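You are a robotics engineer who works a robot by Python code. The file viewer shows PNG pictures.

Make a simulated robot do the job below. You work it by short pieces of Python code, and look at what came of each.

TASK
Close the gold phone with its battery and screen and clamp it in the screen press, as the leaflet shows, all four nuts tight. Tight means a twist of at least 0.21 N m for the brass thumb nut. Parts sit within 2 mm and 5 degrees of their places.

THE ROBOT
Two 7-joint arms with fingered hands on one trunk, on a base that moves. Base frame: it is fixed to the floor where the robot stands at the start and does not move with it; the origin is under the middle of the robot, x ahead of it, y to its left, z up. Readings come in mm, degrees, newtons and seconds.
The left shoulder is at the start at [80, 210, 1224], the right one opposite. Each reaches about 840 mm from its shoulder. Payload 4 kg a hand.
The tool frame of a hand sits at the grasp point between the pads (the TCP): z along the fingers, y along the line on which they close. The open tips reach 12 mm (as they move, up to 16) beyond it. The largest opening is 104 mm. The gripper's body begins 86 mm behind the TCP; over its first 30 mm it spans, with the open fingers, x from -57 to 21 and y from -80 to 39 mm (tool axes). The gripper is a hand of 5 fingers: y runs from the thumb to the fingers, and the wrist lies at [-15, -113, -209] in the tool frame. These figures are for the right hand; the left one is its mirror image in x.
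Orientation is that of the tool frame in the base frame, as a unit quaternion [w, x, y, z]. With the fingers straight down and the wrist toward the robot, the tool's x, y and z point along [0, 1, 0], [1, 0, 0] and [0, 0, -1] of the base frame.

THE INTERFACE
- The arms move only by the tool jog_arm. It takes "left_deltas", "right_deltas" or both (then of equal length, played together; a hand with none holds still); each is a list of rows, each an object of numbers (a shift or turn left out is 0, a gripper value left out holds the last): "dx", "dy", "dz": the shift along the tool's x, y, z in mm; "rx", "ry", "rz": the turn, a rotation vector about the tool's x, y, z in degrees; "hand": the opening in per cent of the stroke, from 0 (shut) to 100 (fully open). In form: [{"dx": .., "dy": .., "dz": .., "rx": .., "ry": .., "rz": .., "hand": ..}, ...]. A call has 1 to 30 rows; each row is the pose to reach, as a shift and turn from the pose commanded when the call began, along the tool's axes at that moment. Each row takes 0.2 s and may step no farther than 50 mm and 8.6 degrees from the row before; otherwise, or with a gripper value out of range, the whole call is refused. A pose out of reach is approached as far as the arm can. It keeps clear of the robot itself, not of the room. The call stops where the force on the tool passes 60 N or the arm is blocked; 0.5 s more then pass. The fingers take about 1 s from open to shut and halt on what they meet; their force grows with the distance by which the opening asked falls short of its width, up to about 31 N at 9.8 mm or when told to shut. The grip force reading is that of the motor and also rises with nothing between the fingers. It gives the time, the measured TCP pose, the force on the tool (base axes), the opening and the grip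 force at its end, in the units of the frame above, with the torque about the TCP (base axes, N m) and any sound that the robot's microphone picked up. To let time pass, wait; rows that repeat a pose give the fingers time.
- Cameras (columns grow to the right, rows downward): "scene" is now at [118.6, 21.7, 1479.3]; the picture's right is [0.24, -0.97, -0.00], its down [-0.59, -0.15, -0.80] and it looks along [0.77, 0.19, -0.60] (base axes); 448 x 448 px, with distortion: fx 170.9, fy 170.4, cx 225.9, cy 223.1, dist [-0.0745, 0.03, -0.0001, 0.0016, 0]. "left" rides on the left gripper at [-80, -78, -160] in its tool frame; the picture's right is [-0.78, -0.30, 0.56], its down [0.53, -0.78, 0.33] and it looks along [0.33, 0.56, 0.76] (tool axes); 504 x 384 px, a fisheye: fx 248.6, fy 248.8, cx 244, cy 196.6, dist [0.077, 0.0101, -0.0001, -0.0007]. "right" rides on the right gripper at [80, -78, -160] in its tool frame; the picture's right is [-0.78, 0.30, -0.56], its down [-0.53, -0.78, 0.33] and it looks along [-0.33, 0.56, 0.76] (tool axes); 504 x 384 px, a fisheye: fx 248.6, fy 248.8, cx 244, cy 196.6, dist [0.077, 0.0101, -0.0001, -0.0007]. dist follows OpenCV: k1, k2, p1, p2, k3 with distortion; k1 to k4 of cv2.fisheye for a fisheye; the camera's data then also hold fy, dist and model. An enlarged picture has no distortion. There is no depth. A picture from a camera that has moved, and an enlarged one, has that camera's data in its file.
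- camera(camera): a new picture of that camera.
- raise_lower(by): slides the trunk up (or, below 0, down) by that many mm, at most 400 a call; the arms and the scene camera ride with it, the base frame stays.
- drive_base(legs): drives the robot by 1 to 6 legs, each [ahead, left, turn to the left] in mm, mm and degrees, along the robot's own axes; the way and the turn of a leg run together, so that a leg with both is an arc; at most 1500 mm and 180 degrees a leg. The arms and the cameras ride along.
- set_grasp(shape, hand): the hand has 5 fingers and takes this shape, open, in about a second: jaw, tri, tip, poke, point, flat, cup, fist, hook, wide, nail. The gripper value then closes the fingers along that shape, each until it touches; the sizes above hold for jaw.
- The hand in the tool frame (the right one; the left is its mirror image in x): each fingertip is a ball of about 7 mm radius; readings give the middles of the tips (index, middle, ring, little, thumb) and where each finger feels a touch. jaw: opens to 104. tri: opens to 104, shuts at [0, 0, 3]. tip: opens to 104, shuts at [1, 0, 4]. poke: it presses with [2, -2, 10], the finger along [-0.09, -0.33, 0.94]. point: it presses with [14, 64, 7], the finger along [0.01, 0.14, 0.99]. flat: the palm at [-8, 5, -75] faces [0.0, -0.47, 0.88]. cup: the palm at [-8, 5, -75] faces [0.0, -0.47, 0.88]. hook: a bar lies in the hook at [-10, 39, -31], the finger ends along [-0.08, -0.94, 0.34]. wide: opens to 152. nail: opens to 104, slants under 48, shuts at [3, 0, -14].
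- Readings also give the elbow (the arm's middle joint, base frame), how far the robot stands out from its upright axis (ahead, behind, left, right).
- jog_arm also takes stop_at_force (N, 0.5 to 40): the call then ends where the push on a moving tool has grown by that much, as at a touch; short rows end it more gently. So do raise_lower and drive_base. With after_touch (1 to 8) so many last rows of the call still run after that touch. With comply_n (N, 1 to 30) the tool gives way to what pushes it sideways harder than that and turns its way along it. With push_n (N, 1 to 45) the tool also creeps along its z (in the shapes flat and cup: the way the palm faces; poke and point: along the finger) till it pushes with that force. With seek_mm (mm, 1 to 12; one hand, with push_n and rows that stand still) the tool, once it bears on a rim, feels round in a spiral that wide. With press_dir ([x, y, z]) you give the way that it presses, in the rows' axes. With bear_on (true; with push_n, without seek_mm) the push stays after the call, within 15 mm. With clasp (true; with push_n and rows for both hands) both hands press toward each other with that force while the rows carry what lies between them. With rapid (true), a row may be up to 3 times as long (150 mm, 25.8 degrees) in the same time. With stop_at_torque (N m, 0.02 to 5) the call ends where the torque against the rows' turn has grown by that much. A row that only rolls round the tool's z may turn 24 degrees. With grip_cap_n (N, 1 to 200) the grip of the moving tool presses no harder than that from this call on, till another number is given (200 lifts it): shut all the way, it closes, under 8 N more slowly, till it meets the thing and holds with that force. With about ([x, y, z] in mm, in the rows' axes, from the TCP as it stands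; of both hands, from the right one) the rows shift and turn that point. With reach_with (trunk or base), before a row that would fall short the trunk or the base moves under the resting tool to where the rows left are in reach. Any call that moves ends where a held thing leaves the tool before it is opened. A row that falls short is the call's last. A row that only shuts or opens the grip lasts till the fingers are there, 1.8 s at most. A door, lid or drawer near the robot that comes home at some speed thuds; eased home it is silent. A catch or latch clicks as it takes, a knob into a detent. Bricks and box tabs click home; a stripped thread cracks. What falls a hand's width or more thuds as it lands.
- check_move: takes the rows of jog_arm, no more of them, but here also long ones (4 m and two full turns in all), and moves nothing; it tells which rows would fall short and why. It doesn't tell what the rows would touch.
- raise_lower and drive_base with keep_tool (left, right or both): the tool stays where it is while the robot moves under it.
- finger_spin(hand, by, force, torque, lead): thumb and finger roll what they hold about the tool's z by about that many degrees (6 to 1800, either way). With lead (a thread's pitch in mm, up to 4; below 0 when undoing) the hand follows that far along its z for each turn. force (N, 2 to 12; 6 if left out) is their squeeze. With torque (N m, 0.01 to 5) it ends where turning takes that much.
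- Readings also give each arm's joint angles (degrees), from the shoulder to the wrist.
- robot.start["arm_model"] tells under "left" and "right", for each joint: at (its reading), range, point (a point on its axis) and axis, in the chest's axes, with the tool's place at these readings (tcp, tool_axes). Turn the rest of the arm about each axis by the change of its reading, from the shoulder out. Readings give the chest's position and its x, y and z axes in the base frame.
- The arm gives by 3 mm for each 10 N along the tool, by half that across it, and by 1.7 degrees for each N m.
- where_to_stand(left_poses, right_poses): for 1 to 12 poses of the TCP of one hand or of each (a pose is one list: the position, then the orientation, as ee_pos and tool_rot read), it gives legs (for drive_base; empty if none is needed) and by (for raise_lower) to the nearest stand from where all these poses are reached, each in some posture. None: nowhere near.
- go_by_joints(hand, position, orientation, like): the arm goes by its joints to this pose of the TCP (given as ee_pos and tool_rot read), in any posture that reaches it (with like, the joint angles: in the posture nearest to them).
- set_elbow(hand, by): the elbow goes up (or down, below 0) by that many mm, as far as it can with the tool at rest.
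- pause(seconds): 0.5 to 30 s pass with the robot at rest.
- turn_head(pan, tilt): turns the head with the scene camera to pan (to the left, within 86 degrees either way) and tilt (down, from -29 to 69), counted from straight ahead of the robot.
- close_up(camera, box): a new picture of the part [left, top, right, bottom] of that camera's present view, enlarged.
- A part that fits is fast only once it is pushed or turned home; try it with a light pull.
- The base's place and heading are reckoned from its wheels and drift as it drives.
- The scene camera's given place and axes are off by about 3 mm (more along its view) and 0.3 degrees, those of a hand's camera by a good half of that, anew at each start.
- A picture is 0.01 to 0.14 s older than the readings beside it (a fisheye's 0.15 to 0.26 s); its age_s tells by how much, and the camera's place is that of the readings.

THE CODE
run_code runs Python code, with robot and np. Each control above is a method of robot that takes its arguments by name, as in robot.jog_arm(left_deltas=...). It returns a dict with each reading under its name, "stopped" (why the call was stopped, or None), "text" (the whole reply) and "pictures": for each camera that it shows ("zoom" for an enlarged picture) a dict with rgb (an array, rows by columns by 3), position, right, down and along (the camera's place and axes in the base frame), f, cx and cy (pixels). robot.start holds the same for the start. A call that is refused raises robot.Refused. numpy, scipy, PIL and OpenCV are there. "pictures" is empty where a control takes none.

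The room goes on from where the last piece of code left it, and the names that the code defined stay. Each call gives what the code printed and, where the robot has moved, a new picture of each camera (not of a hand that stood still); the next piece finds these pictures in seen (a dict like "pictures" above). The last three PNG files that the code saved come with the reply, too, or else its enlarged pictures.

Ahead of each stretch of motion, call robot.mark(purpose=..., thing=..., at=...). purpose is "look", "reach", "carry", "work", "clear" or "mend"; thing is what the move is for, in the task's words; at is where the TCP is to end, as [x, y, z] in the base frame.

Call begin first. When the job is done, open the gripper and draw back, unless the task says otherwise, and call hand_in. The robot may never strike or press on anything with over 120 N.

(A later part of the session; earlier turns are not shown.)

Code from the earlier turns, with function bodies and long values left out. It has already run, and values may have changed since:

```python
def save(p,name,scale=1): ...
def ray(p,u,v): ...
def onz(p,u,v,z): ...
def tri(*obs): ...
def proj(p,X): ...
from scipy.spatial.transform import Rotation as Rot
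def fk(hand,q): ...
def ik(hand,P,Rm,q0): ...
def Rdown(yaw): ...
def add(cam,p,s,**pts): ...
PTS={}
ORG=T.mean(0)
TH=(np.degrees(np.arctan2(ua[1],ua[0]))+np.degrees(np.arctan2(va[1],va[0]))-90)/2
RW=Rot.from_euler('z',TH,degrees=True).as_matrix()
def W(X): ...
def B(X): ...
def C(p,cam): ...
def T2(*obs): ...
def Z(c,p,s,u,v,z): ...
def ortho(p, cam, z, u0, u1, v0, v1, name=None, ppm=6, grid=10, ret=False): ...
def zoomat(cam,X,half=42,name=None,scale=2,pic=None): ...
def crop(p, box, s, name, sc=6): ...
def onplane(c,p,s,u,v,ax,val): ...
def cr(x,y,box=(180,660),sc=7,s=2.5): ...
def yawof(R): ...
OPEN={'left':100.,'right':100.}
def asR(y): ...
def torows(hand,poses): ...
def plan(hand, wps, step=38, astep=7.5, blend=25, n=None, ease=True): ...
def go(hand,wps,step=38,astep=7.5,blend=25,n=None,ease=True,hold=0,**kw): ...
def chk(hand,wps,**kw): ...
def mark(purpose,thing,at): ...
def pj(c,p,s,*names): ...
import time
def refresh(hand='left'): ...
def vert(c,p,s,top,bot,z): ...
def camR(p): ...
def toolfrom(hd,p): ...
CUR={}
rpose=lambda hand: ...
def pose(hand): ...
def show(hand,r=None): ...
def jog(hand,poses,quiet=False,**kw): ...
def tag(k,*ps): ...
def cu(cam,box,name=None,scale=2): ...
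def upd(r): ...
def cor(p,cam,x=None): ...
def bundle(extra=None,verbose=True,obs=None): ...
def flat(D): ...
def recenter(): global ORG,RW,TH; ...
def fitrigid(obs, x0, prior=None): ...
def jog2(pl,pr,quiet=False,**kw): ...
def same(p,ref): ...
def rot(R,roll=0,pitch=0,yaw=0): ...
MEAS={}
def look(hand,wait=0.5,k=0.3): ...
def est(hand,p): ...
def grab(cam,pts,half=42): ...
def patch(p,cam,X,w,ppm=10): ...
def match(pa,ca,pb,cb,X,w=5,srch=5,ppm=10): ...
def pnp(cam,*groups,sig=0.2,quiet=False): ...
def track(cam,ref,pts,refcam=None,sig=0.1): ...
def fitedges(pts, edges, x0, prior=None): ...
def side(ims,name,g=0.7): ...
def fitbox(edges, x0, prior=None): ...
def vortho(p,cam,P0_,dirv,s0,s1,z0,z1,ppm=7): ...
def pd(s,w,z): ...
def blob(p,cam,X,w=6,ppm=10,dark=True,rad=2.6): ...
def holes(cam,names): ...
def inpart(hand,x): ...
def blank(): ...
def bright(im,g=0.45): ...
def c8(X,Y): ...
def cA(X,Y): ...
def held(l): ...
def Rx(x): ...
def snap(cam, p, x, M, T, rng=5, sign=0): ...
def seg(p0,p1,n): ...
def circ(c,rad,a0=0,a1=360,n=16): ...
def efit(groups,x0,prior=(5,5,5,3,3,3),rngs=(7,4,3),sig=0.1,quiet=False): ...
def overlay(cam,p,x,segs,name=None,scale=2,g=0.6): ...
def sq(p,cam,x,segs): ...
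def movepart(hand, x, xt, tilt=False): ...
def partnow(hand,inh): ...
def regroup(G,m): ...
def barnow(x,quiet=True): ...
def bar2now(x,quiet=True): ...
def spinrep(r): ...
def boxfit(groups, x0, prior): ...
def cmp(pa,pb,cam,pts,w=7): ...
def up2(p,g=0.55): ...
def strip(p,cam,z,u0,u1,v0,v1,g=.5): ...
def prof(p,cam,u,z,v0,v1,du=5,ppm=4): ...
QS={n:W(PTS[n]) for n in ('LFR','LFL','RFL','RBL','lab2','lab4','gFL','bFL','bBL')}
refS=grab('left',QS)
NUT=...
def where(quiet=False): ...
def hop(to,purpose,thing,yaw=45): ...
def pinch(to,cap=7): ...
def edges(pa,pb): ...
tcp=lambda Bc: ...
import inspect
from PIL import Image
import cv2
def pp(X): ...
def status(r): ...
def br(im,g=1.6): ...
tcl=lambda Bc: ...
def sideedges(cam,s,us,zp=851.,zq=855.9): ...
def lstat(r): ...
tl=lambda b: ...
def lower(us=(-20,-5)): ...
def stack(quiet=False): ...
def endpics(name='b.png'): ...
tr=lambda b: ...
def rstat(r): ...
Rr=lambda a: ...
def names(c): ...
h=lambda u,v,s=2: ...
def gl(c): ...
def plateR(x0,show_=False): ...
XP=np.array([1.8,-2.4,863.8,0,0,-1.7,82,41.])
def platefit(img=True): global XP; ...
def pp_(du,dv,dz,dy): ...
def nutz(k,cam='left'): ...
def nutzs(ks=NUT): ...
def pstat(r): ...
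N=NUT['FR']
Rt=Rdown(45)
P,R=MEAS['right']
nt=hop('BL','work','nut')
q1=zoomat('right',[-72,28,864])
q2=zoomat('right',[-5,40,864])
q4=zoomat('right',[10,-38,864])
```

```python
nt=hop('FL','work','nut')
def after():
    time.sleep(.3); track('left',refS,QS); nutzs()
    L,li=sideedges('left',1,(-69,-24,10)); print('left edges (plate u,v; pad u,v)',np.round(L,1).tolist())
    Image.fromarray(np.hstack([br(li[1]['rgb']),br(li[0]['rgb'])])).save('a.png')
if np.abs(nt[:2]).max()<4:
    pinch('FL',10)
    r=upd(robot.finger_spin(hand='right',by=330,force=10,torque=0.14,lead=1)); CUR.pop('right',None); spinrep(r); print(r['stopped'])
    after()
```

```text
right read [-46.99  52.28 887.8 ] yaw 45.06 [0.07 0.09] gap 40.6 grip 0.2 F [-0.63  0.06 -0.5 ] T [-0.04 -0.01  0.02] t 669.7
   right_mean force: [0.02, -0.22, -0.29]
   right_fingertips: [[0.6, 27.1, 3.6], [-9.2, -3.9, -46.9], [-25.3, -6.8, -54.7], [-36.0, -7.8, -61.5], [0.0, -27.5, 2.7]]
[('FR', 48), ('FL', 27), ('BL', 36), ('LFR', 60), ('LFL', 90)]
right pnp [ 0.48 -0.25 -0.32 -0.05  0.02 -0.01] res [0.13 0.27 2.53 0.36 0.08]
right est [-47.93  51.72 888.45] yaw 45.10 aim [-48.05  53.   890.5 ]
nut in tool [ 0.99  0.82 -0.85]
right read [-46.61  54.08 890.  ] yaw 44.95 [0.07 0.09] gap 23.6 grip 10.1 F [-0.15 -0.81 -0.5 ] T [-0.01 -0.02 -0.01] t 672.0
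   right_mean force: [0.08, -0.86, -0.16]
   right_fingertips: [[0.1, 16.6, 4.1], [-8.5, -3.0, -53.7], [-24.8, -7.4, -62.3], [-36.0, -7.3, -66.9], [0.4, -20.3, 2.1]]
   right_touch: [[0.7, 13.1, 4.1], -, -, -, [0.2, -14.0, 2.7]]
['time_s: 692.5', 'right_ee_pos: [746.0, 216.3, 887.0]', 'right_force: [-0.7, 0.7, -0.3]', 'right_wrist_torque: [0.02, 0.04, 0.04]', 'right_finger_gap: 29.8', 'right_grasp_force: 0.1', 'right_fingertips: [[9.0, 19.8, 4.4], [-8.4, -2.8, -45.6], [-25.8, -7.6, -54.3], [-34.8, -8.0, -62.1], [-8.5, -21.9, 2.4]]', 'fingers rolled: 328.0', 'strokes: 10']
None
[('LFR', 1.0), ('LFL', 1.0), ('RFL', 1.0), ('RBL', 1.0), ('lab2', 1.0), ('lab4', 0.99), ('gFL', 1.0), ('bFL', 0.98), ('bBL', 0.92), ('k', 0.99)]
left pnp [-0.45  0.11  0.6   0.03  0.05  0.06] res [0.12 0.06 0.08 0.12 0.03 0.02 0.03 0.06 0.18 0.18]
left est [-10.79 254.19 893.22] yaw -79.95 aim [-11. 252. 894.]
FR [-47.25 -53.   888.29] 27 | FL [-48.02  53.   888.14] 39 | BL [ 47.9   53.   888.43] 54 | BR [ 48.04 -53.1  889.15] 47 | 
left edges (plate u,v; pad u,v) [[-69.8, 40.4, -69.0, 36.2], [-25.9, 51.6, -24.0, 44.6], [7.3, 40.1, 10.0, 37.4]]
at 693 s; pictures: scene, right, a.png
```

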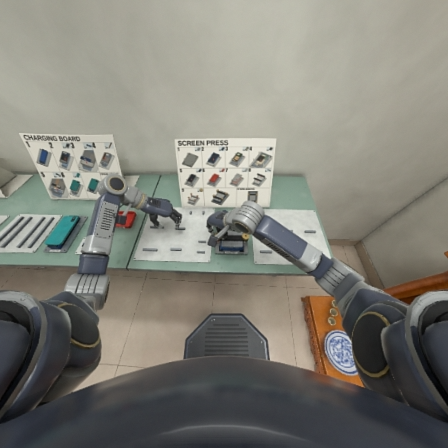

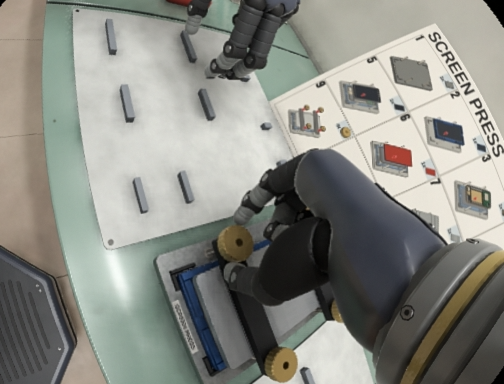

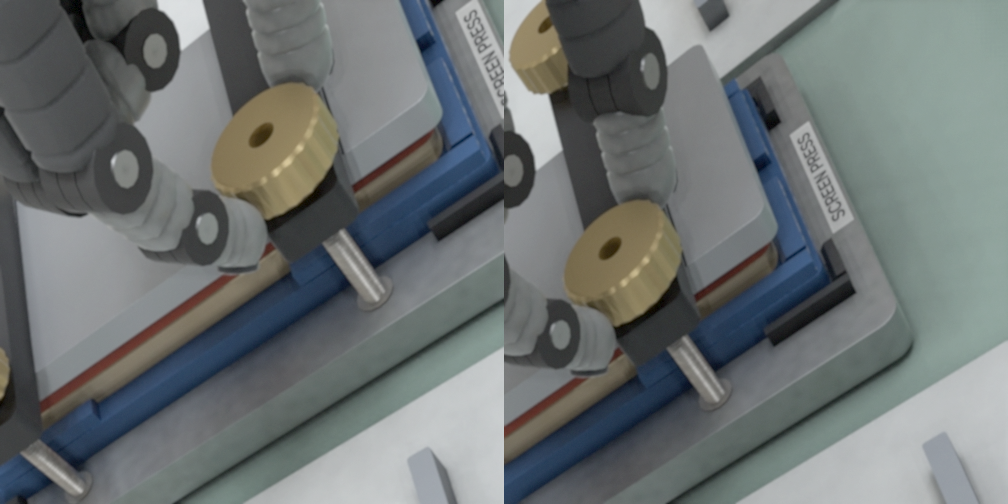

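```python
NUT['FL'][2]=888.3; NUT['BL'][2]=888.6
gg=where(); OPEN['right']=30
nt=hop('BR','work','nut')
if np.abs(nt[:2]).max()<4:
    pinch('BR',10)
    r=upd(robot.finger_spin(hand='right',by=330,force=10,torque=0.14,lead=1)); CUR.pop('right',None); spinrep(r); print(r['stopped'])
    after()
```

```text
[('FR', 47), ('FL', 27), ('BL', 31), ('LFR', 58), ('LFL', 92)]
right pnp [ 1.71 -0.46 -0.16  0.13  0.   -0.06] res [0.1  0.32 2.96 0.19 0.08]
right est [-47.16  53.47 888.48] yaw 44.72 aim [-47.17  53.34 887.  ]
right read [ 48.69 -52.68 889.2 ] yaw 45.17 [0.06 0.09] gap 41.0 grip 0.1 F [-0.71  0.87 -0.2 ] T [0.04 0.01 0.  ] t 694.9
   right_mean force: [-0.08, -0.23, -0.28]
   right_fingertips: [[0.3, 27.5, 4.5], [-6.9, -3.6, -46.8], [-23.5, -7.7, -55.7], [-35.4, -7.2, -61.5], [0.2, -28.3, 2.9]]
[('FR', 40), ('FL', 85), ('BL', 50), ('BR', 28), ('LBR', 101)]
right pnp [ 1.83 -0.47 -1.11 -0.07 -0.24 -0.04] res [2.49 0.08 0.09 0.17 0.19]
right est [ 47.39 -53.53 890.18] yaw 45.24 aim [ 48.05 -53.1  890.5 ]
nut in tool [-0.16  0.78  0.88]
right read [ 47.72 -51.92 886.7 ] yaw 45.17 [0.06 0.09] gap 25.8 grip 10.1 F [-0.46 -0.78 -0.5 ] T [-0.03  0.    0.  ] t 696.6
   right_mean force: [-0.08, -0.42, 0.05]
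   right_fingertips: [[0.5, 17.8, 3.2], [-8.9, -3.6, -49.9], [-25.2, -6.7, -58.9], [-35.5, -7.6, -64.6], [0.2, -18.9, 3.5]]
   right_touch: [[-0.3, 13.9, 3.3], -, -, -, [0.0, -14.0, 3.5]]
['time_s: 717.1', 'right_ee_pos: [875.6, 159.5, 886.4]', 'right_force: [-0.3, 0.1, 0.4]', 'right_wrist_torque: [0.02, 0.0, 0.01]', 'right_finger_gap: 30.5', 'right_grasp_force: 0.1', 'right_fingertips: [[5.2, 22.5, 3.9], [-8.4, -1.5, -42.9], [-24.6, -8.2, -51.4], [-36.4, -8.6, -59.3], [-5.3, -21.3, 2.7]]', 'fingers rolled: 332.0', 'strokes: 10']
None
[('LFR', 1.0), ('LFL', 1.0), ('RFL', 1.0), ('RBL', 1.0), ('lab2', 1.0), ('lab4', 1.0), ('gFL', 1.0), ('bFL', 0.99), ('bBL', 1.0), ('k', 1.0)]
left pnp [-0.43  0.23  0.49  0.03  0.05  0.06] res [0.08 0.08 0.06 0.11 0.05 0.06 0.07 0.04 0.1  0.16]
left est [-10.82 254.08 893.34] yaw -79.94 aim [-11. 252. 894.]
FR [-47.96 -53.   888.34] 46 | FL [-48.07  53.   888.21] 49 | BL [ 48.    53.   888.38] 49 | BR [ 48.04 -53.1  888.16] 33 | 
left edges (plate u,v; pad u,v) [[-69.8, 40.4, -69.0, 36.2], [-25.9, 40.3, -24.0, 36.8], [7.3, 40.1, 10.0, 37.4]]
at 717 s; pictures: scene, right, a.png
```

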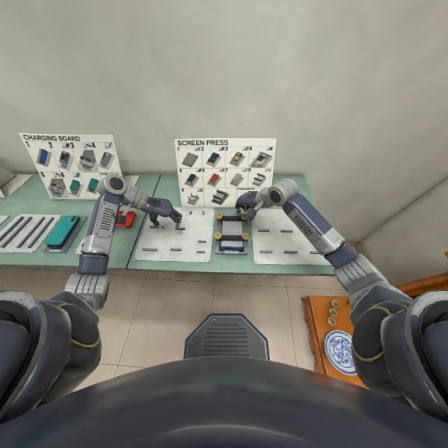

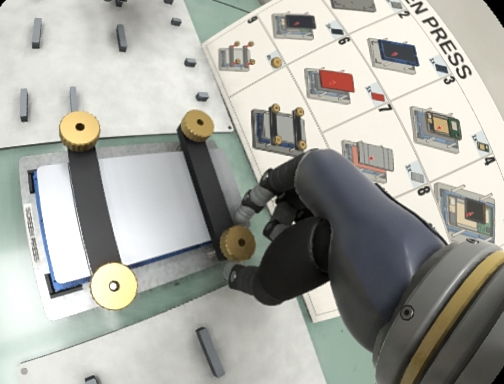

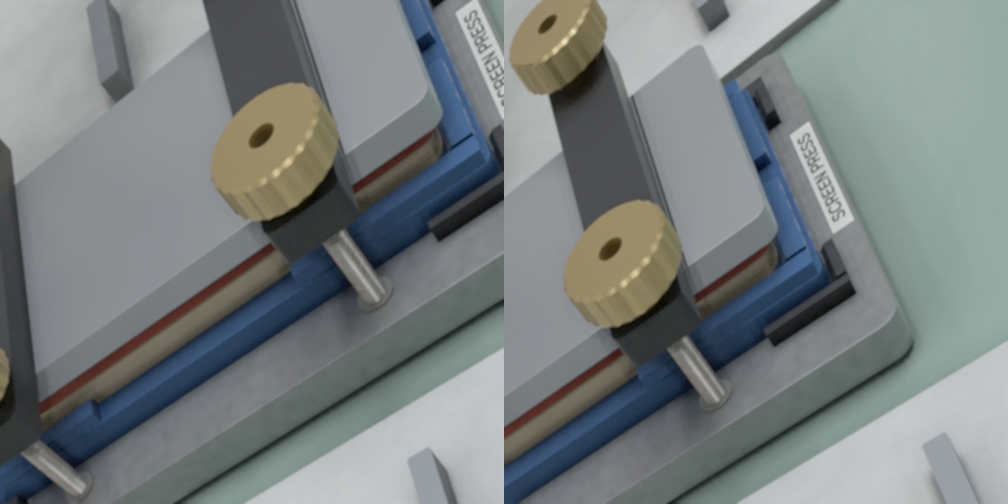

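```python
for k,z in (('FR',888.45),('FL',888.3),('BL',888.5),('BR',888.3)): NUT[k][2]=z
gg=where(); P,R=MEAS['right']; N=NUT['BR']; OPEN['right']=30
Pt=np.r_[N[:2],888.3]
r=jog('right',[(Pt,Rdown(y),38) for y in (52,72,94,114,120,120)])
time.sleep(.3); gg=where(); P,R=MEAS['right']; print('nut in tool',R.T@(N-P))
r=pinch('BR',200)
P,R=CUR['right']
r=jog('right',[(P,rot(R,yaw=-d),0) for d in np.arange(6,127,8)],stop_at_torque=0.22)
print(r['text'][:1500])
```

```text
[('FR', 40), ('FL', 81), ('BL', 47), ('BR', 26), ('LBR', 110)]
right pnp [ 1.77  0.21  0.22 -0.11 -0.22 -0.01] res [2.54 0.14 0.05 0.22 0.23]
right est [ 47.26 -52.1  888.17] yaw 45.26 aim [ 47.75 -51.6  886.4 ]
right read [ 46.92 -51.99 887.9 ] yaw 120.05 [0.31 0.59] gap 39.4 grip 0.1 F [ 0.22  0.01 -0.2 ] T [ 0.03 -0.01  0.01] t 718.6
   right_fingertips: [[0.7, 27.1, 3.5], [-8.1, -4.5, -47.4], [-25.4, -6.8, -54.7], [-35.7, -7.9, -62.2], [0.3, -28.6, 2.9]]
[('FR', 68), ('FL', 47), ('BR', 33), ('LFR', 131), ('RFL', 113), ('RBL', 62), ('LFL', 81)]
right pnp [ 0.53  1.57 -0.59 -0.1   0.08  0.13] res [0.23 0.02 0.3  0.14 0.08 0.15 0.04]
right est [ 47.92 -53.05 888.29] yaw 119.91 aim [ 48.05 -53.1  888.3 ]
nut in tool [-0.09 -0.11 -0.  ]
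right read [ 49.55 -52.96 886.9 ] yaw 119.80 [0.44 0.48] gap 18.7 grip 31.4 F [ 2.75 -1.45  0.3 ] T [ 0.03 -0.05 -0.06] t 720.7
   right_mean force: [1.43, 0.51, -0.26]
   right_fingertips: [[-0.4, 17.7, 4.3], [-8.3, -4.0, -56.3], [-25.0, -6.6, -62.1], [-36.5, -6.0, -67.2], [1.7, -17.3, 1.7]]
   right_touch: [[-0.4, 14.5, 4.0], -, -, -, [0.0, -12.6, 2.5]]
right read [ 48.33 -52.74 887.4 ] yaw 8.41 [-0.02 -0.73] gap 18.4 grip 31.0 F [-2.37 -1.13 -0.2 ] T [ 0.05 -0.01  0.24] t 725.6
   right_fingertips: [[-0.5, 16.8, 4.7], [-7.9, -1.6, -58.4], [-25.4, -4.4, -64.5], [-36.8, -5.0, -70.8], [-0.5, -18.3, 3.1]]
   right_touch: [[0.1, 13.3, 3.3], -, -, -, [0.6, -14.1, 2.7]]
   stopped in row 15 (right hand): the torque grew by the amount asked; the commanded pose is now the measured one
time_s: 725.6
left_ee_pos: [697.1, 412.6, 892.4]
left_tool_rot: [0.001, 0.956, 0.294, 0.0]
left_force: [0.7, -0.5, -0.5]
left_wrist_torque: [-0.02, -0.01, 0.0]
left_finger_gap: 50.5
left_grasp_force: 0.1
left_shape: tri
left_fingertips: [[-8.9, 33.0, 4.0], [9.1, 32.9, 4.2], [25.0, -7.1, -55.3], [36.4, -7.4, -62.0], [0.6, -33.1, 2.8]]
left_joint angles: [46.8, 43.5, -47.0, 77.8, 68.8, -98.0, -71.4]
left_elbow: [385.0, 410.0, 996.3]
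right_ee_pos: [876.6, 158.7, 887.4]
right_tool_rot: [0.005, 0.48, 0.877, -0.004]
right_force: [-1.7, -2.0, -0.2]
right_wrist_torque: [0.05, 0.01, 0.24]
right_finger_gap: 18.4
right_grasp_force: 31.0
right_shape: tip
right_fingertips: [[-0.5, 16.8, 4.7], [-7.9, -1.6, -58.4], [-25.4, -4.4, -64.5], [-36.8, -5.0, -70.8], [-0.5, -18.3, 3.1]]
right_touch: [[0.1, 13.3, 3.3], -, -, -, [0.6, -14.1, 2.7]]
right_joint angles: [29.0, 42.4, -68.9, 93.4, 16.9, -78.3, 39.3]
right_elbow: [716.7, -187.6, 997.8]
right joints allow a turn about the tool's z of: [70.0, -160.0]
trunk travel left (down, up): [-598.0, 242.0]
robot x, y, heading: [359.5, -4.2, 25.6]
stands out: [583.0, 270.0, 426.0, 395.0]
chest position: [360.7, -5.1, 1223.6]
chest axes: [[0.8996, 0.4367, -0.0024], [-0.4367, 0.8996, 0.0], [0.0021, 0.0011, 1.0]]
head pan, tilt: [0.1, 55.0]
stopped in row 15 (right hand): the torque grew by the amount asked; the commanded pose is now the measured one
at 726 s; pictures: scene, right, 3536_zoom.png, 3537_zoom.png, 3538_zoom.png
```

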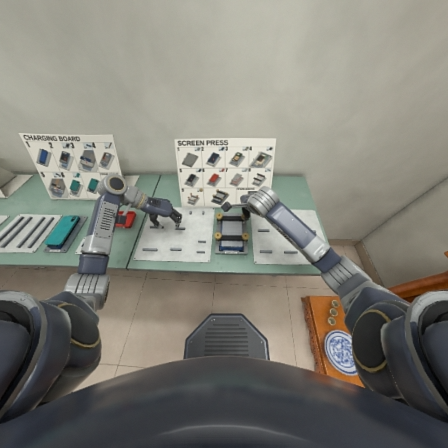

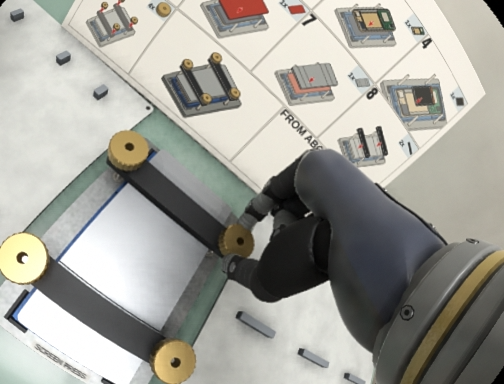

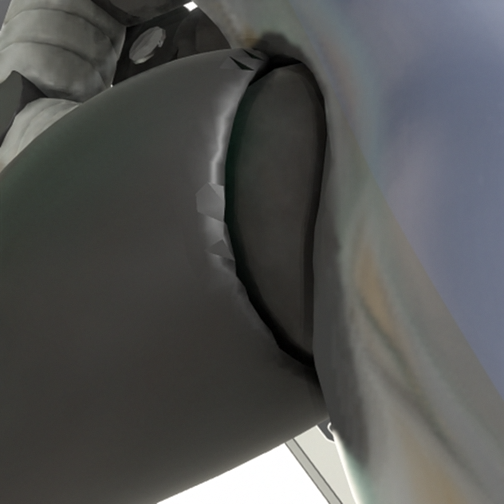

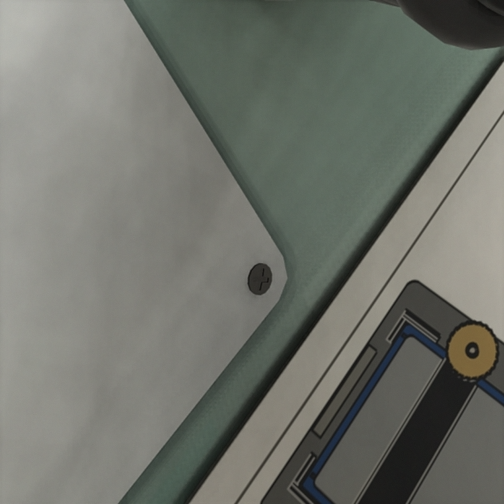

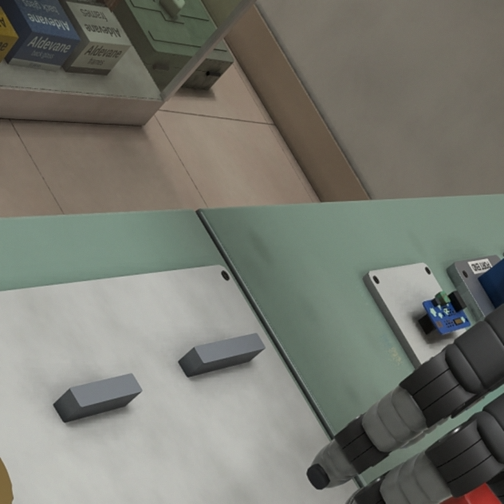

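```python
P,R=pose('right'); print(P,yawof(R))
r=robot.jog_arm(right_deltas=[{'rz':float(d),'hand':0} for d in (4,8,12,16,20,24,24,24)],stop_at_torque=0.06); r=upd(r); CUR.pop('right',None); show('right',r)
print(r['stopped'])
time.sleep(.3); track('left',refS,QS); nutzs()
```

```text
[ 48.33 -52.74 887.4 ] 8.406850461526657
right read [ 48.01 -52.49 887.6 ] yaw -1.52 [ 0.17 -0.7 ] gap 18.2 grip 30.9 F [-0.66 -2.44  0.  ] T [ 0.02 -0.04  0.18] t 726.9
   right_fingertips: [[-0.5, 16.8, 4.7], [-7.9, -1.6, -58.4], [-25.4, -4.4, -64.5], [-36.8, -5.0, -70.8], [-0.7, -18.0, 2.6]]
   right_touch: [[0.1, 14.1, 4.2], -, -, -, [0.4, -13.5, 3.1]]
   stopped in row 4 (right hand): the torque grew by the amount asked; the commanded pose is now the measured one
stopped in row 4 (right hand): the torque grew by the amount asked; the commanded pose is now the measured one
[('LFR', 1.0), ('LFL', 1.0), ('RFL', 1.0), ('RBL', 1.0), ('lab2', 1.0), ('lab4', 1.0), ('gFL', 1.0), ('bFL', 0.99), ('bBL', 0.99), ('k', 1.0)]
left pnp [ 0.04 -0.06  0.45 -0.02  0.06 -0.05] res [0.1  0.03 0.08 0.14 0.01 0.06 0.06 0.08 0.09 0.28]
left est [-10.92 254.03 892.93] yaw -79.95 aim [-11. 252. 894.]
FR [-48.06 -53.   888.34] 37 | FL [-48.07  53.   888.21] 43 | BL [ 48.04  53.   888.34] 48 | BR [ 48.16 -53.1  888.01] 34 |
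at 729 s; pictures: scene, right, 3557_zoom.png, 3559_zoom.png, 3561_zoom.png
```

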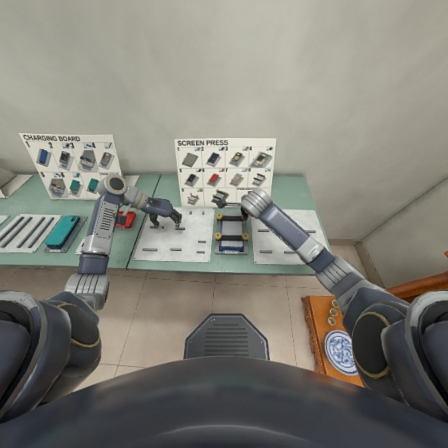

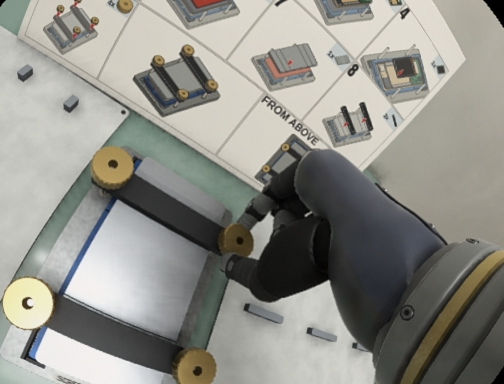

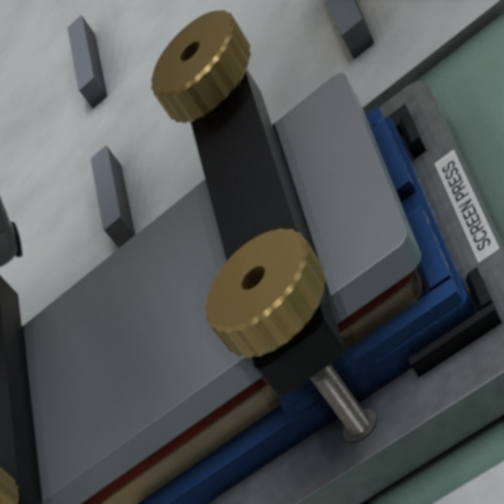

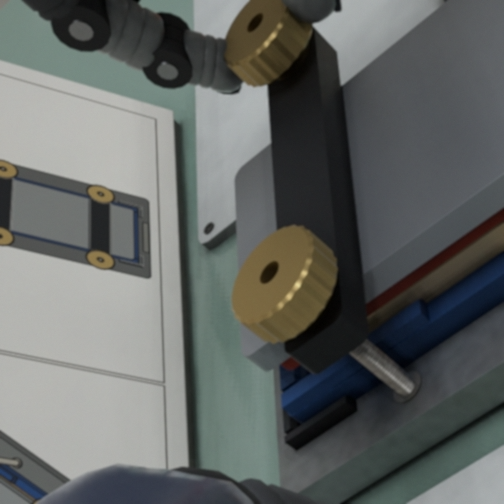

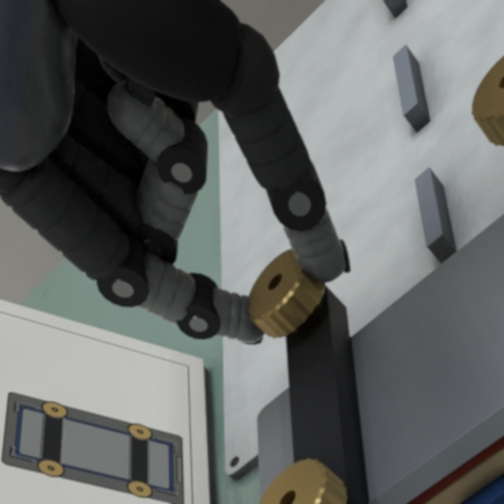

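```python
def tq(n=12):
    T=[]
    for i in range(n):
        c=robot.camera(camera='scene'); 
        if 'right_wrist_torque' not in c: print(list(c.keys())); return
        T.append(c['right_wrist_torque'])
    T=np.array(T); print('Tz %.3f sd %.3f'%(T[:,2].mean(),T[:,2].std()),T[:,2]); return T[:,2].mean()
tq()
```

```text
['stopped', 'text', 'taken', 'pictures']
at 730 s; pictures: none, as the robot has not moved
```

```python
r=upd(robot.jog_arm(right_deltas=[{'rz':float(d),'hand':0} for d in (5,10,15,20,25,25)],stop_at_torque=0.22)); CUR.pop('right',None); show('right',r); print(r['stopped'])
r=upd(robot.pause(seconds=.5)); show('right',r)
```

```text
right read [ 47.88 -51.55 887.1 ] yaw -24.69 [ 0.63 -0.38] gap 18.4 grip 31.7 F [ 0.14  1.04 -0.3 ] T [ 0.02 -0.02  0.32] t 732.3
   right_fingertips: [[2.7, 17.5, 4.4], [-7.9, -1.6, -58.4], [-25.4, -4.4, -64.5], [-36.8, -5.0, -70.8], [-4.8, -16.6, 2.0]]
   right_touch: [[1.0, 13.7, 3.3], -, -, -, [-4.7, -13.0, 2.4]]
   stopped in row 6 (right hand): the torque grew by the amount asked; the commanded pose is now the measured one
stopped in row 6 (right hand): the torque grew by the amount asked; the commanded pose is now the measured one
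right read [ 47.45 -56.4  886.3 ] yaw -25.18 [ 0.28 -0.75] gap 18.0 grip 31.4 F [-7.07 -8.66  0.1 ] T [ 0.01 -0.01  0.17] t 732.8
   right_mean force: [-0.91, -1.33, 0.22]
   right_fingertips: [[0.0, 16.5, 2.9], [-7.9, -1.6, -58.4], [-25.4, -4.4, -64.5], [-36.8, -5.0, -70.8], [-1.2, -18.2, 2.2]]
   right_touch: [[0.9, 13.2, 3.0], -, -, -, [1.5, -12.2, 2.3]]
at 733 s; pictures: scene, right
```

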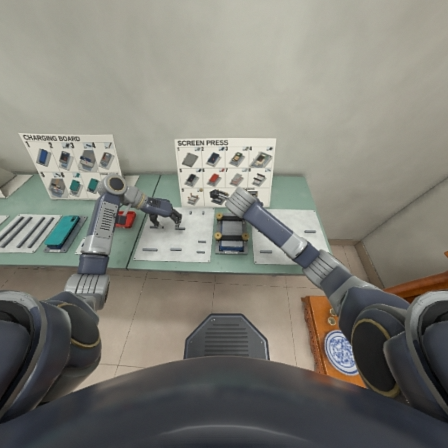

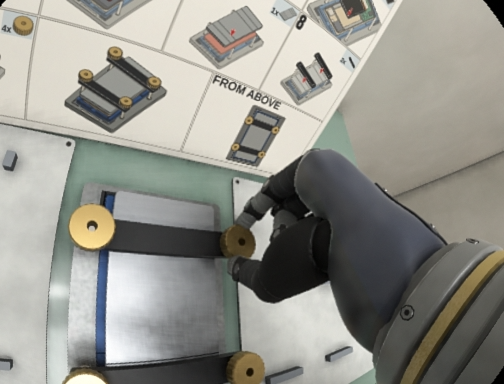

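```python
NUT['BR'][2]=888.0
def tohover(k,yaw=120):
    P,R=pose('right'); N=NUT[k]; Rt=Rdown(yaw); OPEN['right']=38
    mark('work','nut',[N[0],N[1],N[2]])
    r=go('right',[(np.r_[P[:2],910],R,39),(np.r_[N[:2],911],Rt,39),(np.r_[N[:2],N[2]+1.5],Rt,38)],step=24,astep=8.3,blend=11,hold=2)
    time.sleep(.3); gg=where(); P,R=MEAS['right']; nt=R.T@(N-P); print('nut in tool',nt); return nt
def stroke(k,lim=.30,deg=120):
    pinch(k,200); P,R=CUR['right']; y0=yawof(R)
    r=jog('right',[(P,rot(R,yaw=-d),0) for d in np.arange(6,deg+1,8)],stop_at_torque=lim)
    print('turned %.0f'%(y0-yawof(rpose('right')[1])),r['stopped'],r.get('sound')); return r
def letgo():
    r=upd(robot.jog_arm(right_deltas=[{'hand':38}])); CUR.pop('right',None); OPEN['right']=38; show('right',r); return r
mark('clear','nut',[48,-53,910]); r=letgo()
time.sleep(.3); gg=where()
nt=tohover('FL')
if np.abs(nt[:2]).max()<4: r=stroke('FL')
```

```text
right read [ 46.95 -57.27 886.2 ] yaw -25.18 [ 0.28 -0.75] gap 41.2 grip 0.0 F [-0.46  0.21 -0.3 ] T [ 0.02 -0.02  0.01] t 734.9
   right_mean force: [2.95, -5.16, 0.52]
   right_fingertips: [[-0.4, 27.2, 4.1], [-9.4, -4.0, -46.5], [-24.9, -6.1, -56.2], [-36.5, -8.5, -61.5], [0.8, -29.1, 2.4]]
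[('FR', 47), ('BL', 53), ('LBR', 106), ('RBL', 107)]
right pnp [ 0.72 -0.22 -0.82 -0.   -0.21  0.01] res [1.7  3.07 0.07 0.46]
right est [ 46.45 -55.96 886.84] yaw -25.00 aim [ 46.95 -57.27 886.2 ]
right read [-47.36  58.04 889.9 ] yaw 120.05 [0.45 0.25] gap 40.9 grip 0.1 F [-0.63  0.06  0.  ] T [-0.03  0.   -0.05] t 739.6
   right_mean force: [0.13, -0.02, -0.23]
   right_fingertips: [[-0.4, 27.2, 4.1], [-9.4, -4.0, -46.5], [-25.3, -6.8, -54.5], [-36.5, -8.5, -61.5], [0.4, -28.2, 3.2]]
[('FR', 34), ('FL', 26), ('BL', 46), ('LFR', 123), ('LBR', 98), ('LFL', 94)]
right pnp [-0.29  1.43 -1.73  0.1  -0.05  0.03] res [4.   0.6  2.35 0.31 0.04 0.07]
right est [-47.61  57.18 891.2 ] yaw 120.10 aim [-48.05  53.   889.8 ]
nut in tool [ 2.49 -3.39  2.89]
right read [-45.09  54.06 887.4 ] yaw 119.90 [0.45 0.25] gap 21.2 grip 31.1 F [ 1.71 -2.3   0.  ] T [0.02 0.04 0.01] t 741.7
   right_mean force: [1.21, -1.42, -0.22]
   right_fingertips: [[1.2, 18.8, 3.5], [-8.5, -4.3, -55.7], [-23.6, -6.6, -61.9], [-36.3, -8.2, -68.9], [0.1, -16.3, 3.8]]
   right_touch: [[-0.2, 14.3, 3.7], -, -, -, [-0.9, -11.5, 3.4]]
right read [-38.64  55.98 889.7 ] yaw 1.53 [0.79 0.25] gap 6.1 grip 31.0 F [15.93  3.48  1.1 ] T [ 0.   -0.02 -0.01] t 745.6
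   right_fingertips: [[1.9, 7.4, 2.4], [-8.6, -1.8, -59.1], [-25.1, -4.2, -65.0], [-36.6, -4.9, -70.6], [-3.7, 8.5, -4.6]]
   right_touch: [[-0.1, 4.8, 2.1], -, -, -, -]
turned 119 None None
at 746 s; pictures: scene, right, 3579_zoom.png, 3580_zoom.png, 3581_zoom.png
```

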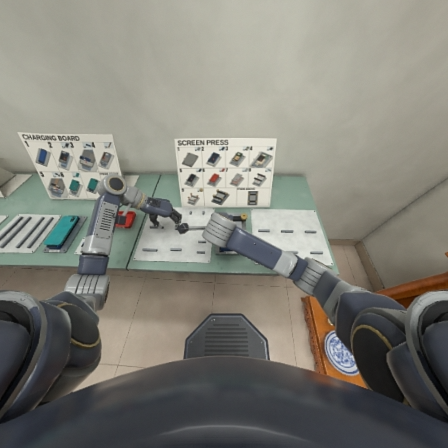

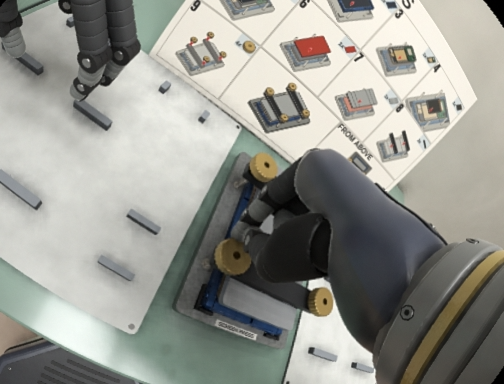

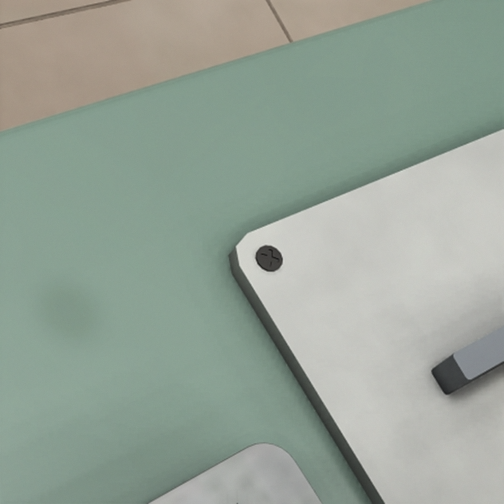

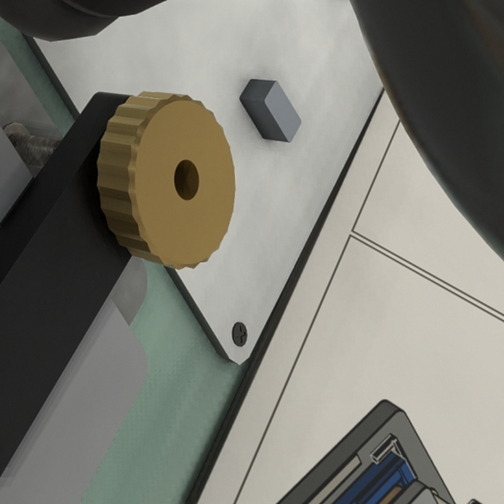

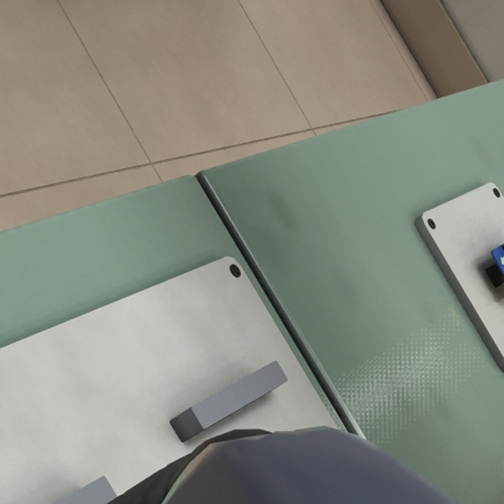

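```python
mark('mend','nut',[-48,53,887])
r=upd(robot.jog_arm(right_deltas=[{'hand':40,'dz':-1},{'hand':40,'dz':-1},{'hand':40,'dz':-1}])); CUR.pop('right',None); OPEN['right']=40; show('right',r)
time.sleep(.3); gg=where(); P,R=MEAS['right']; print('nut in tool',R.T@(NUT['FL']-P))
after()
```

```text
right read [-34.88  51.66 896.  ] yaw 1.37 [0.92 0.06] gap 46.2 grip 0.0 F [12.28 -2.45 25.7 ] T [0.07 0.6  0.13] t 746.9
   right_mean force: [12.04, 4.33, 9.44]
   right_fingertips: [[0.3, 27.9, 4.6], [-8.3, -3.7, -47.1], [-25.1, -6.7, -56.2], [-36.0, -8.0, -62.1], [0.2, -18.1, -0.1]]
   right_touch: [-, -, -, -, [-1.5, -18.2, 8.9]]
[('FR', 56), ('BL', 51), ('BR', 22), ('LBR', 105)]
right pnp [-1.17  0.18 -1.68  0.01 -0.21 -0.15] res [0.69 3.57 2.25 0.1 ]
right est [-38.71  52.85 896.32] yaw 1.40 aim [-34.88  51.66 896.  ]
nut in tool [ 0.35 -9.44  7.9 ]
[('LFR', 1.0), ('LFL', 1.0), ('RFL', 0.99), ('RBL', 1.0), ('lab2', 0.0), ('lab4', 0.99), ('gFL', 0.99), ('bFL', 0.94), ('bBL', 0.97), ('k', 0.99)]
left pnp [ 2.05  1.18 -0.61  0.03  0.07 -0.  ] res [0.06 0.01 0.14 0.06 1.53 2.43 2.53 2.68 0.25]
left est [ -9.83 253.95 892.03] yaw -79.96 aim [-11. 252. 894.]
FR [-45.85 -53.   888.3 ] 30 | FL [-49.46  53.   887.52] 18 | BL [ 47.46  53.   886.21] 51 | BR [ 54.2  -53.1  885.32] 13 | 
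left edges (plate u,v; pad u,v) [[-69.8, 39.8, -69.0, 35.8], [-25.9, 41.2, -24.0, 38.0], [7.3, 42.7, 10.0, 40.0]]
at 747 s; pictures: scene, right, a.png
```

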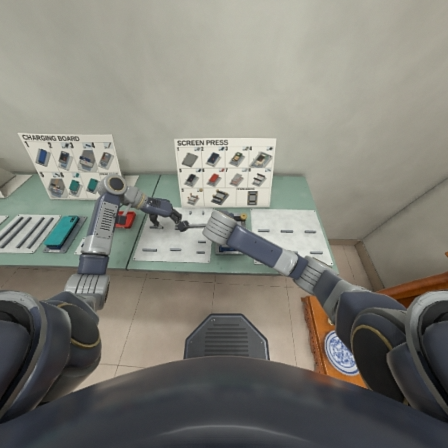

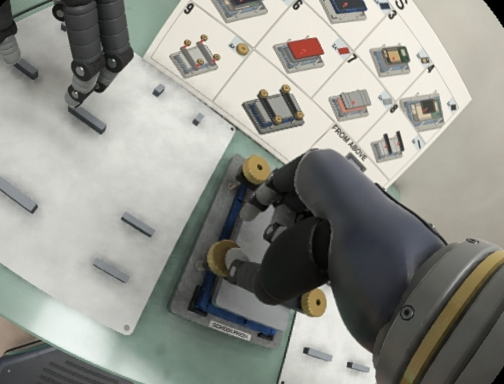

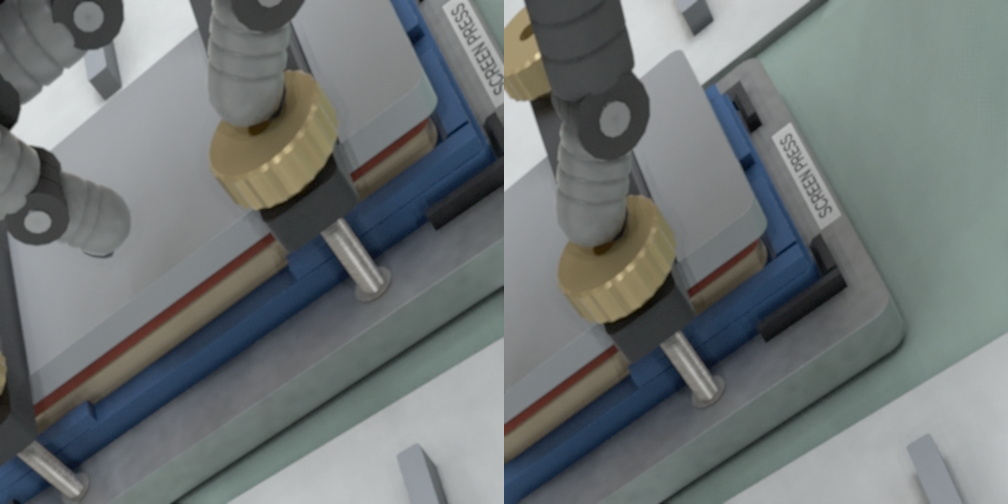

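```python
r=upd(robot.jog_arm(right_deltas=[{'hand':40,'dz':-z,'dy':y} for z,y in ((5,3),(11,5),(17,5),(22,3),(24,0),(24,0),(24,0))])); CUR.pop('right',None); show('right',r)
time.sleep(.3)
QT={n:QS[n] for n in ('LFR','LFL','RFL','RBL','k')}
track('left',{n:refS[n] for n in QT},QT)
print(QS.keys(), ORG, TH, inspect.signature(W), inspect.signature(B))
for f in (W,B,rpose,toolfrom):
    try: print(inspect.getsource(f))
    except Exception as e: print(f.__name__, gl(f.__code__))
new=grab('left',{n:QS[n] for n in ('lab2','lab4','gFL','bFL','bBL')})
for n,p in new.items():
    d,q=match(refS[n],'left',p,'left',np.array(QS[n],float)); print(n,np.round(QS[n],1),np.round(d,2),round(q,2))
s=zoomat('scene',[0,0,860]); Image.fromarray(cv2.resize(s['rgb'],None,fx=2,fy=2,interpolation=cv2.INTER_CUBIC)).save('c.png')
a=zoomat('left',[-50,30,855]); b=zoomat('left',[45,30,855]); Image.fromarray(np.hstack([br(b['rgb']),br(a['rgb'])])).save('a.png')
```

```text
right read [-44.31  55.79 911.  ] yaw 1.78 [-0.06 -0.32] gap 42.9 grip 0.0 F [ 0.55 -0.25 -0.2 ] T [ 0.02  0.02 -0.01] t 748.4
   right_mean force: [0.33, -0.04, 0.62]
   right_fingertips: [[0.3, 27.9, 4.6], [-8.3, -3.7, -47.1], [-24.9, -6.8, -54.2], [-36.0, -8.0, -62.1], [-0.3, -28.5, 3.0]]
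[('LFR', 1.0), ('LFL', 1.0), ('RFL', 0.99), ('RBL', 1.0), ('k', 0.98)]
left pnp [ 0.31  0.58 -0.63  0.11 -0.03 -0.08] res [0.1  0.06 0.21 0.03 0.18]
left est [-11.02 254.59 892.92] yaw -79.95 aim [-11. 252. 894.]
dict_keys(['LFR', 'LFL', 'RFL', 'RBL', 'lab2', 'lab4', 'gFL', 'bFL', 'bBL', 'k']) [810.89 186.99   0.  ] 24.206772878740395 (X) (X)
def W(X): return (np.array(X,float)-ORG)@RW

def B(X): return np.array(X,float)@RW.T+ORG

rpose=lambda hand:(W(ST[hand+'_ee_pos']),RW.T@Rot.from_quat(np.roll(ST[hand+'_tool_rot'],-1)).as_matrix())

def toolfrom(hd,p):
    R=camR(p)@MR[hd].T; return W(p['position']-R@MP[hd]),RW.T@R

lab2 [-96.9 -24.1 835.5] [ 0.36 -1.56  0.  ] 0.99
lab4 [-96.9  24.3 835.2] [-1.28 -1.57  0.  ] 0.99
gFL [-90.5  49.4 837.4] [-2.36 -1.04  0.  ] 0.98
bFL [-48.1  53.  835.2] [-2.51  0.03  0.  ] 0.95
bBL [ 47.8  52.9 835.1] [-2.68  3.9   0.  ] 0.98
at 748 s; pictures: scene, right, c.png, a.png
```

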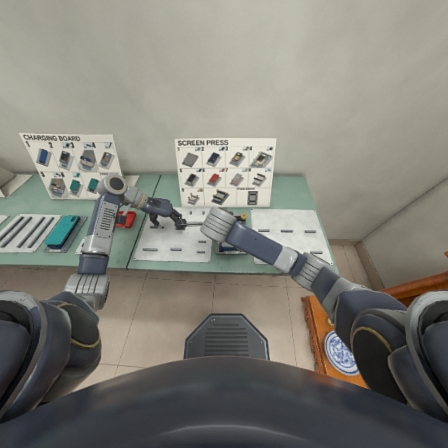

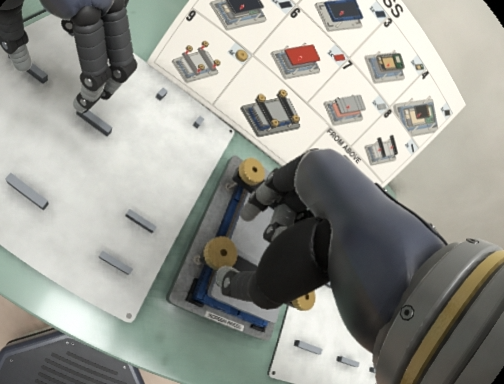

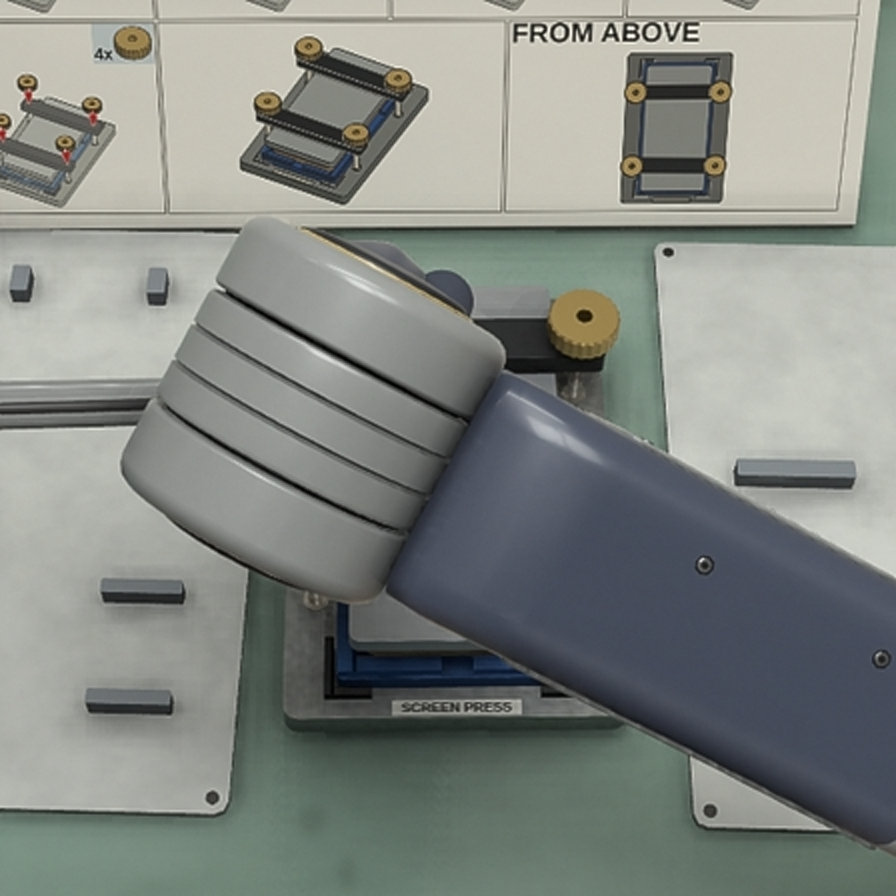

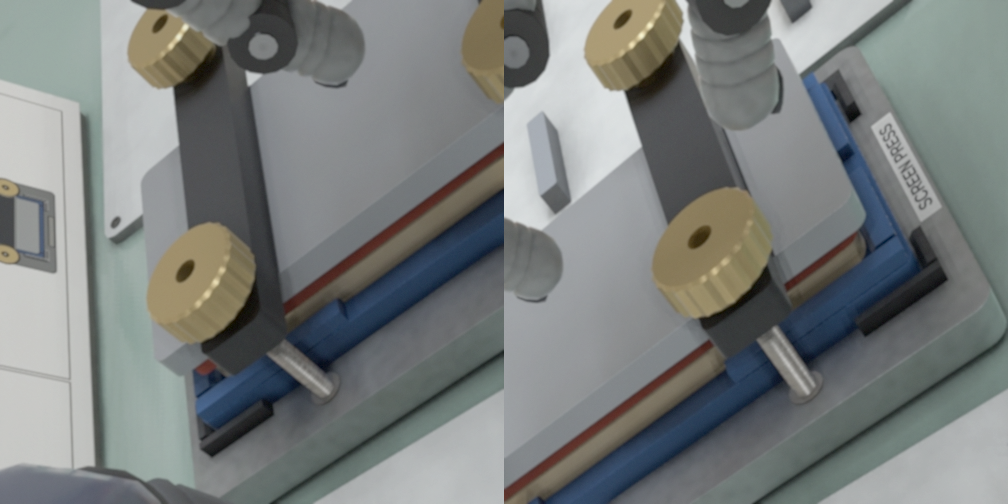

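```python
A_=[];b_=[]
for n,p in new.items():
    d,q=match(refS[n],'left',p,'left',np.array(QS[n],float)); X=np.array(QS[n],float)
    A_+=[[1,0,-X[1]],[0,1,X[0]]]; b_+=[d[0],d[1]]
sol,res,_,_=np.linalg.lstsq(np.array(A_),np.array(b_),rcond=None); print(sol[:2],np.degrees(sol[2]),np.round(np.array(A_)@sol-b_,2))
PRESS=['bBL','bBR','bFL','bFR','tBL','tBR','tFL','tFR','gFL','gFR','lab1','lab2','lab3','lab4','NBR','NBL','NFL','NFR']
def reframe(tu,tv,dth):
    global ORG,TH,RW
    tray={n:B(QS[n]) for n in QT}; pw={n:W(PTS[n]) for n in PRESS}
    ORG=B([tu,tv,0]); TH=TH+dth; RW=Rot.from_euler('z',TH,degrees=True).as_matrix()
    for n in QT: QS[n]=W(tray[n])
    for n in PRESS: PTS[n]=B(pw[n])
    CUR.clear(); MEAS.clear()
print(np.allclose(RW,Rot.from_euler('z',TH,degrees=True).as_matrix(),atol=1e-4))
reframe(sol[0],sol[1],np.degrees(sol[2]))
nutzs()
L,li=sideedges('left',1,(-69,-24,10)); print('left edges (plate u,v; pad u,v)',np.round(L,1).tolist())
refS0=refS; refS=grab('left',QS)
gg=where(); p=endpics('b.png')
```

```text
[-0.54  2.07] 2.136213296302644 [ 0.01  0.02 -0.16  0.03 -0.02 -0.26  0.    0.26  0.17 -0.05]
True
FR [-48.14 -53.   888.21] 49 | FL [-48.08  53.   888.21] 32 | BL [ 47.87  53.   888.53] 53 | BR [ 47.82 -53.1  887.98] 48 | 
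left edges (plate u,v; pad u,v) [[-69.5, 40.4, -69.0, 36.2], [-25.6, 40.3, -24.0, 37.0], [7.6, 40.3, 10.0, 37.4]]
[('FR', 49), ('FL', 30), ('BL', 51), ('LFR', 54), ('RFL', 95), ('LBR', 102)]
right pnp [ 1.15 -0.65 -0.05 -0.07 -0.24  0.12] res [0.45 0.38 0.08 0.16 0.07 0.07]
right est [-43.09  54.5  912.84] yaw -0.27 aim [-41.74  55.31 911.  ]
cam [ -89.94  318.06 1052.18]
at 748 s; pictures: b.png
```

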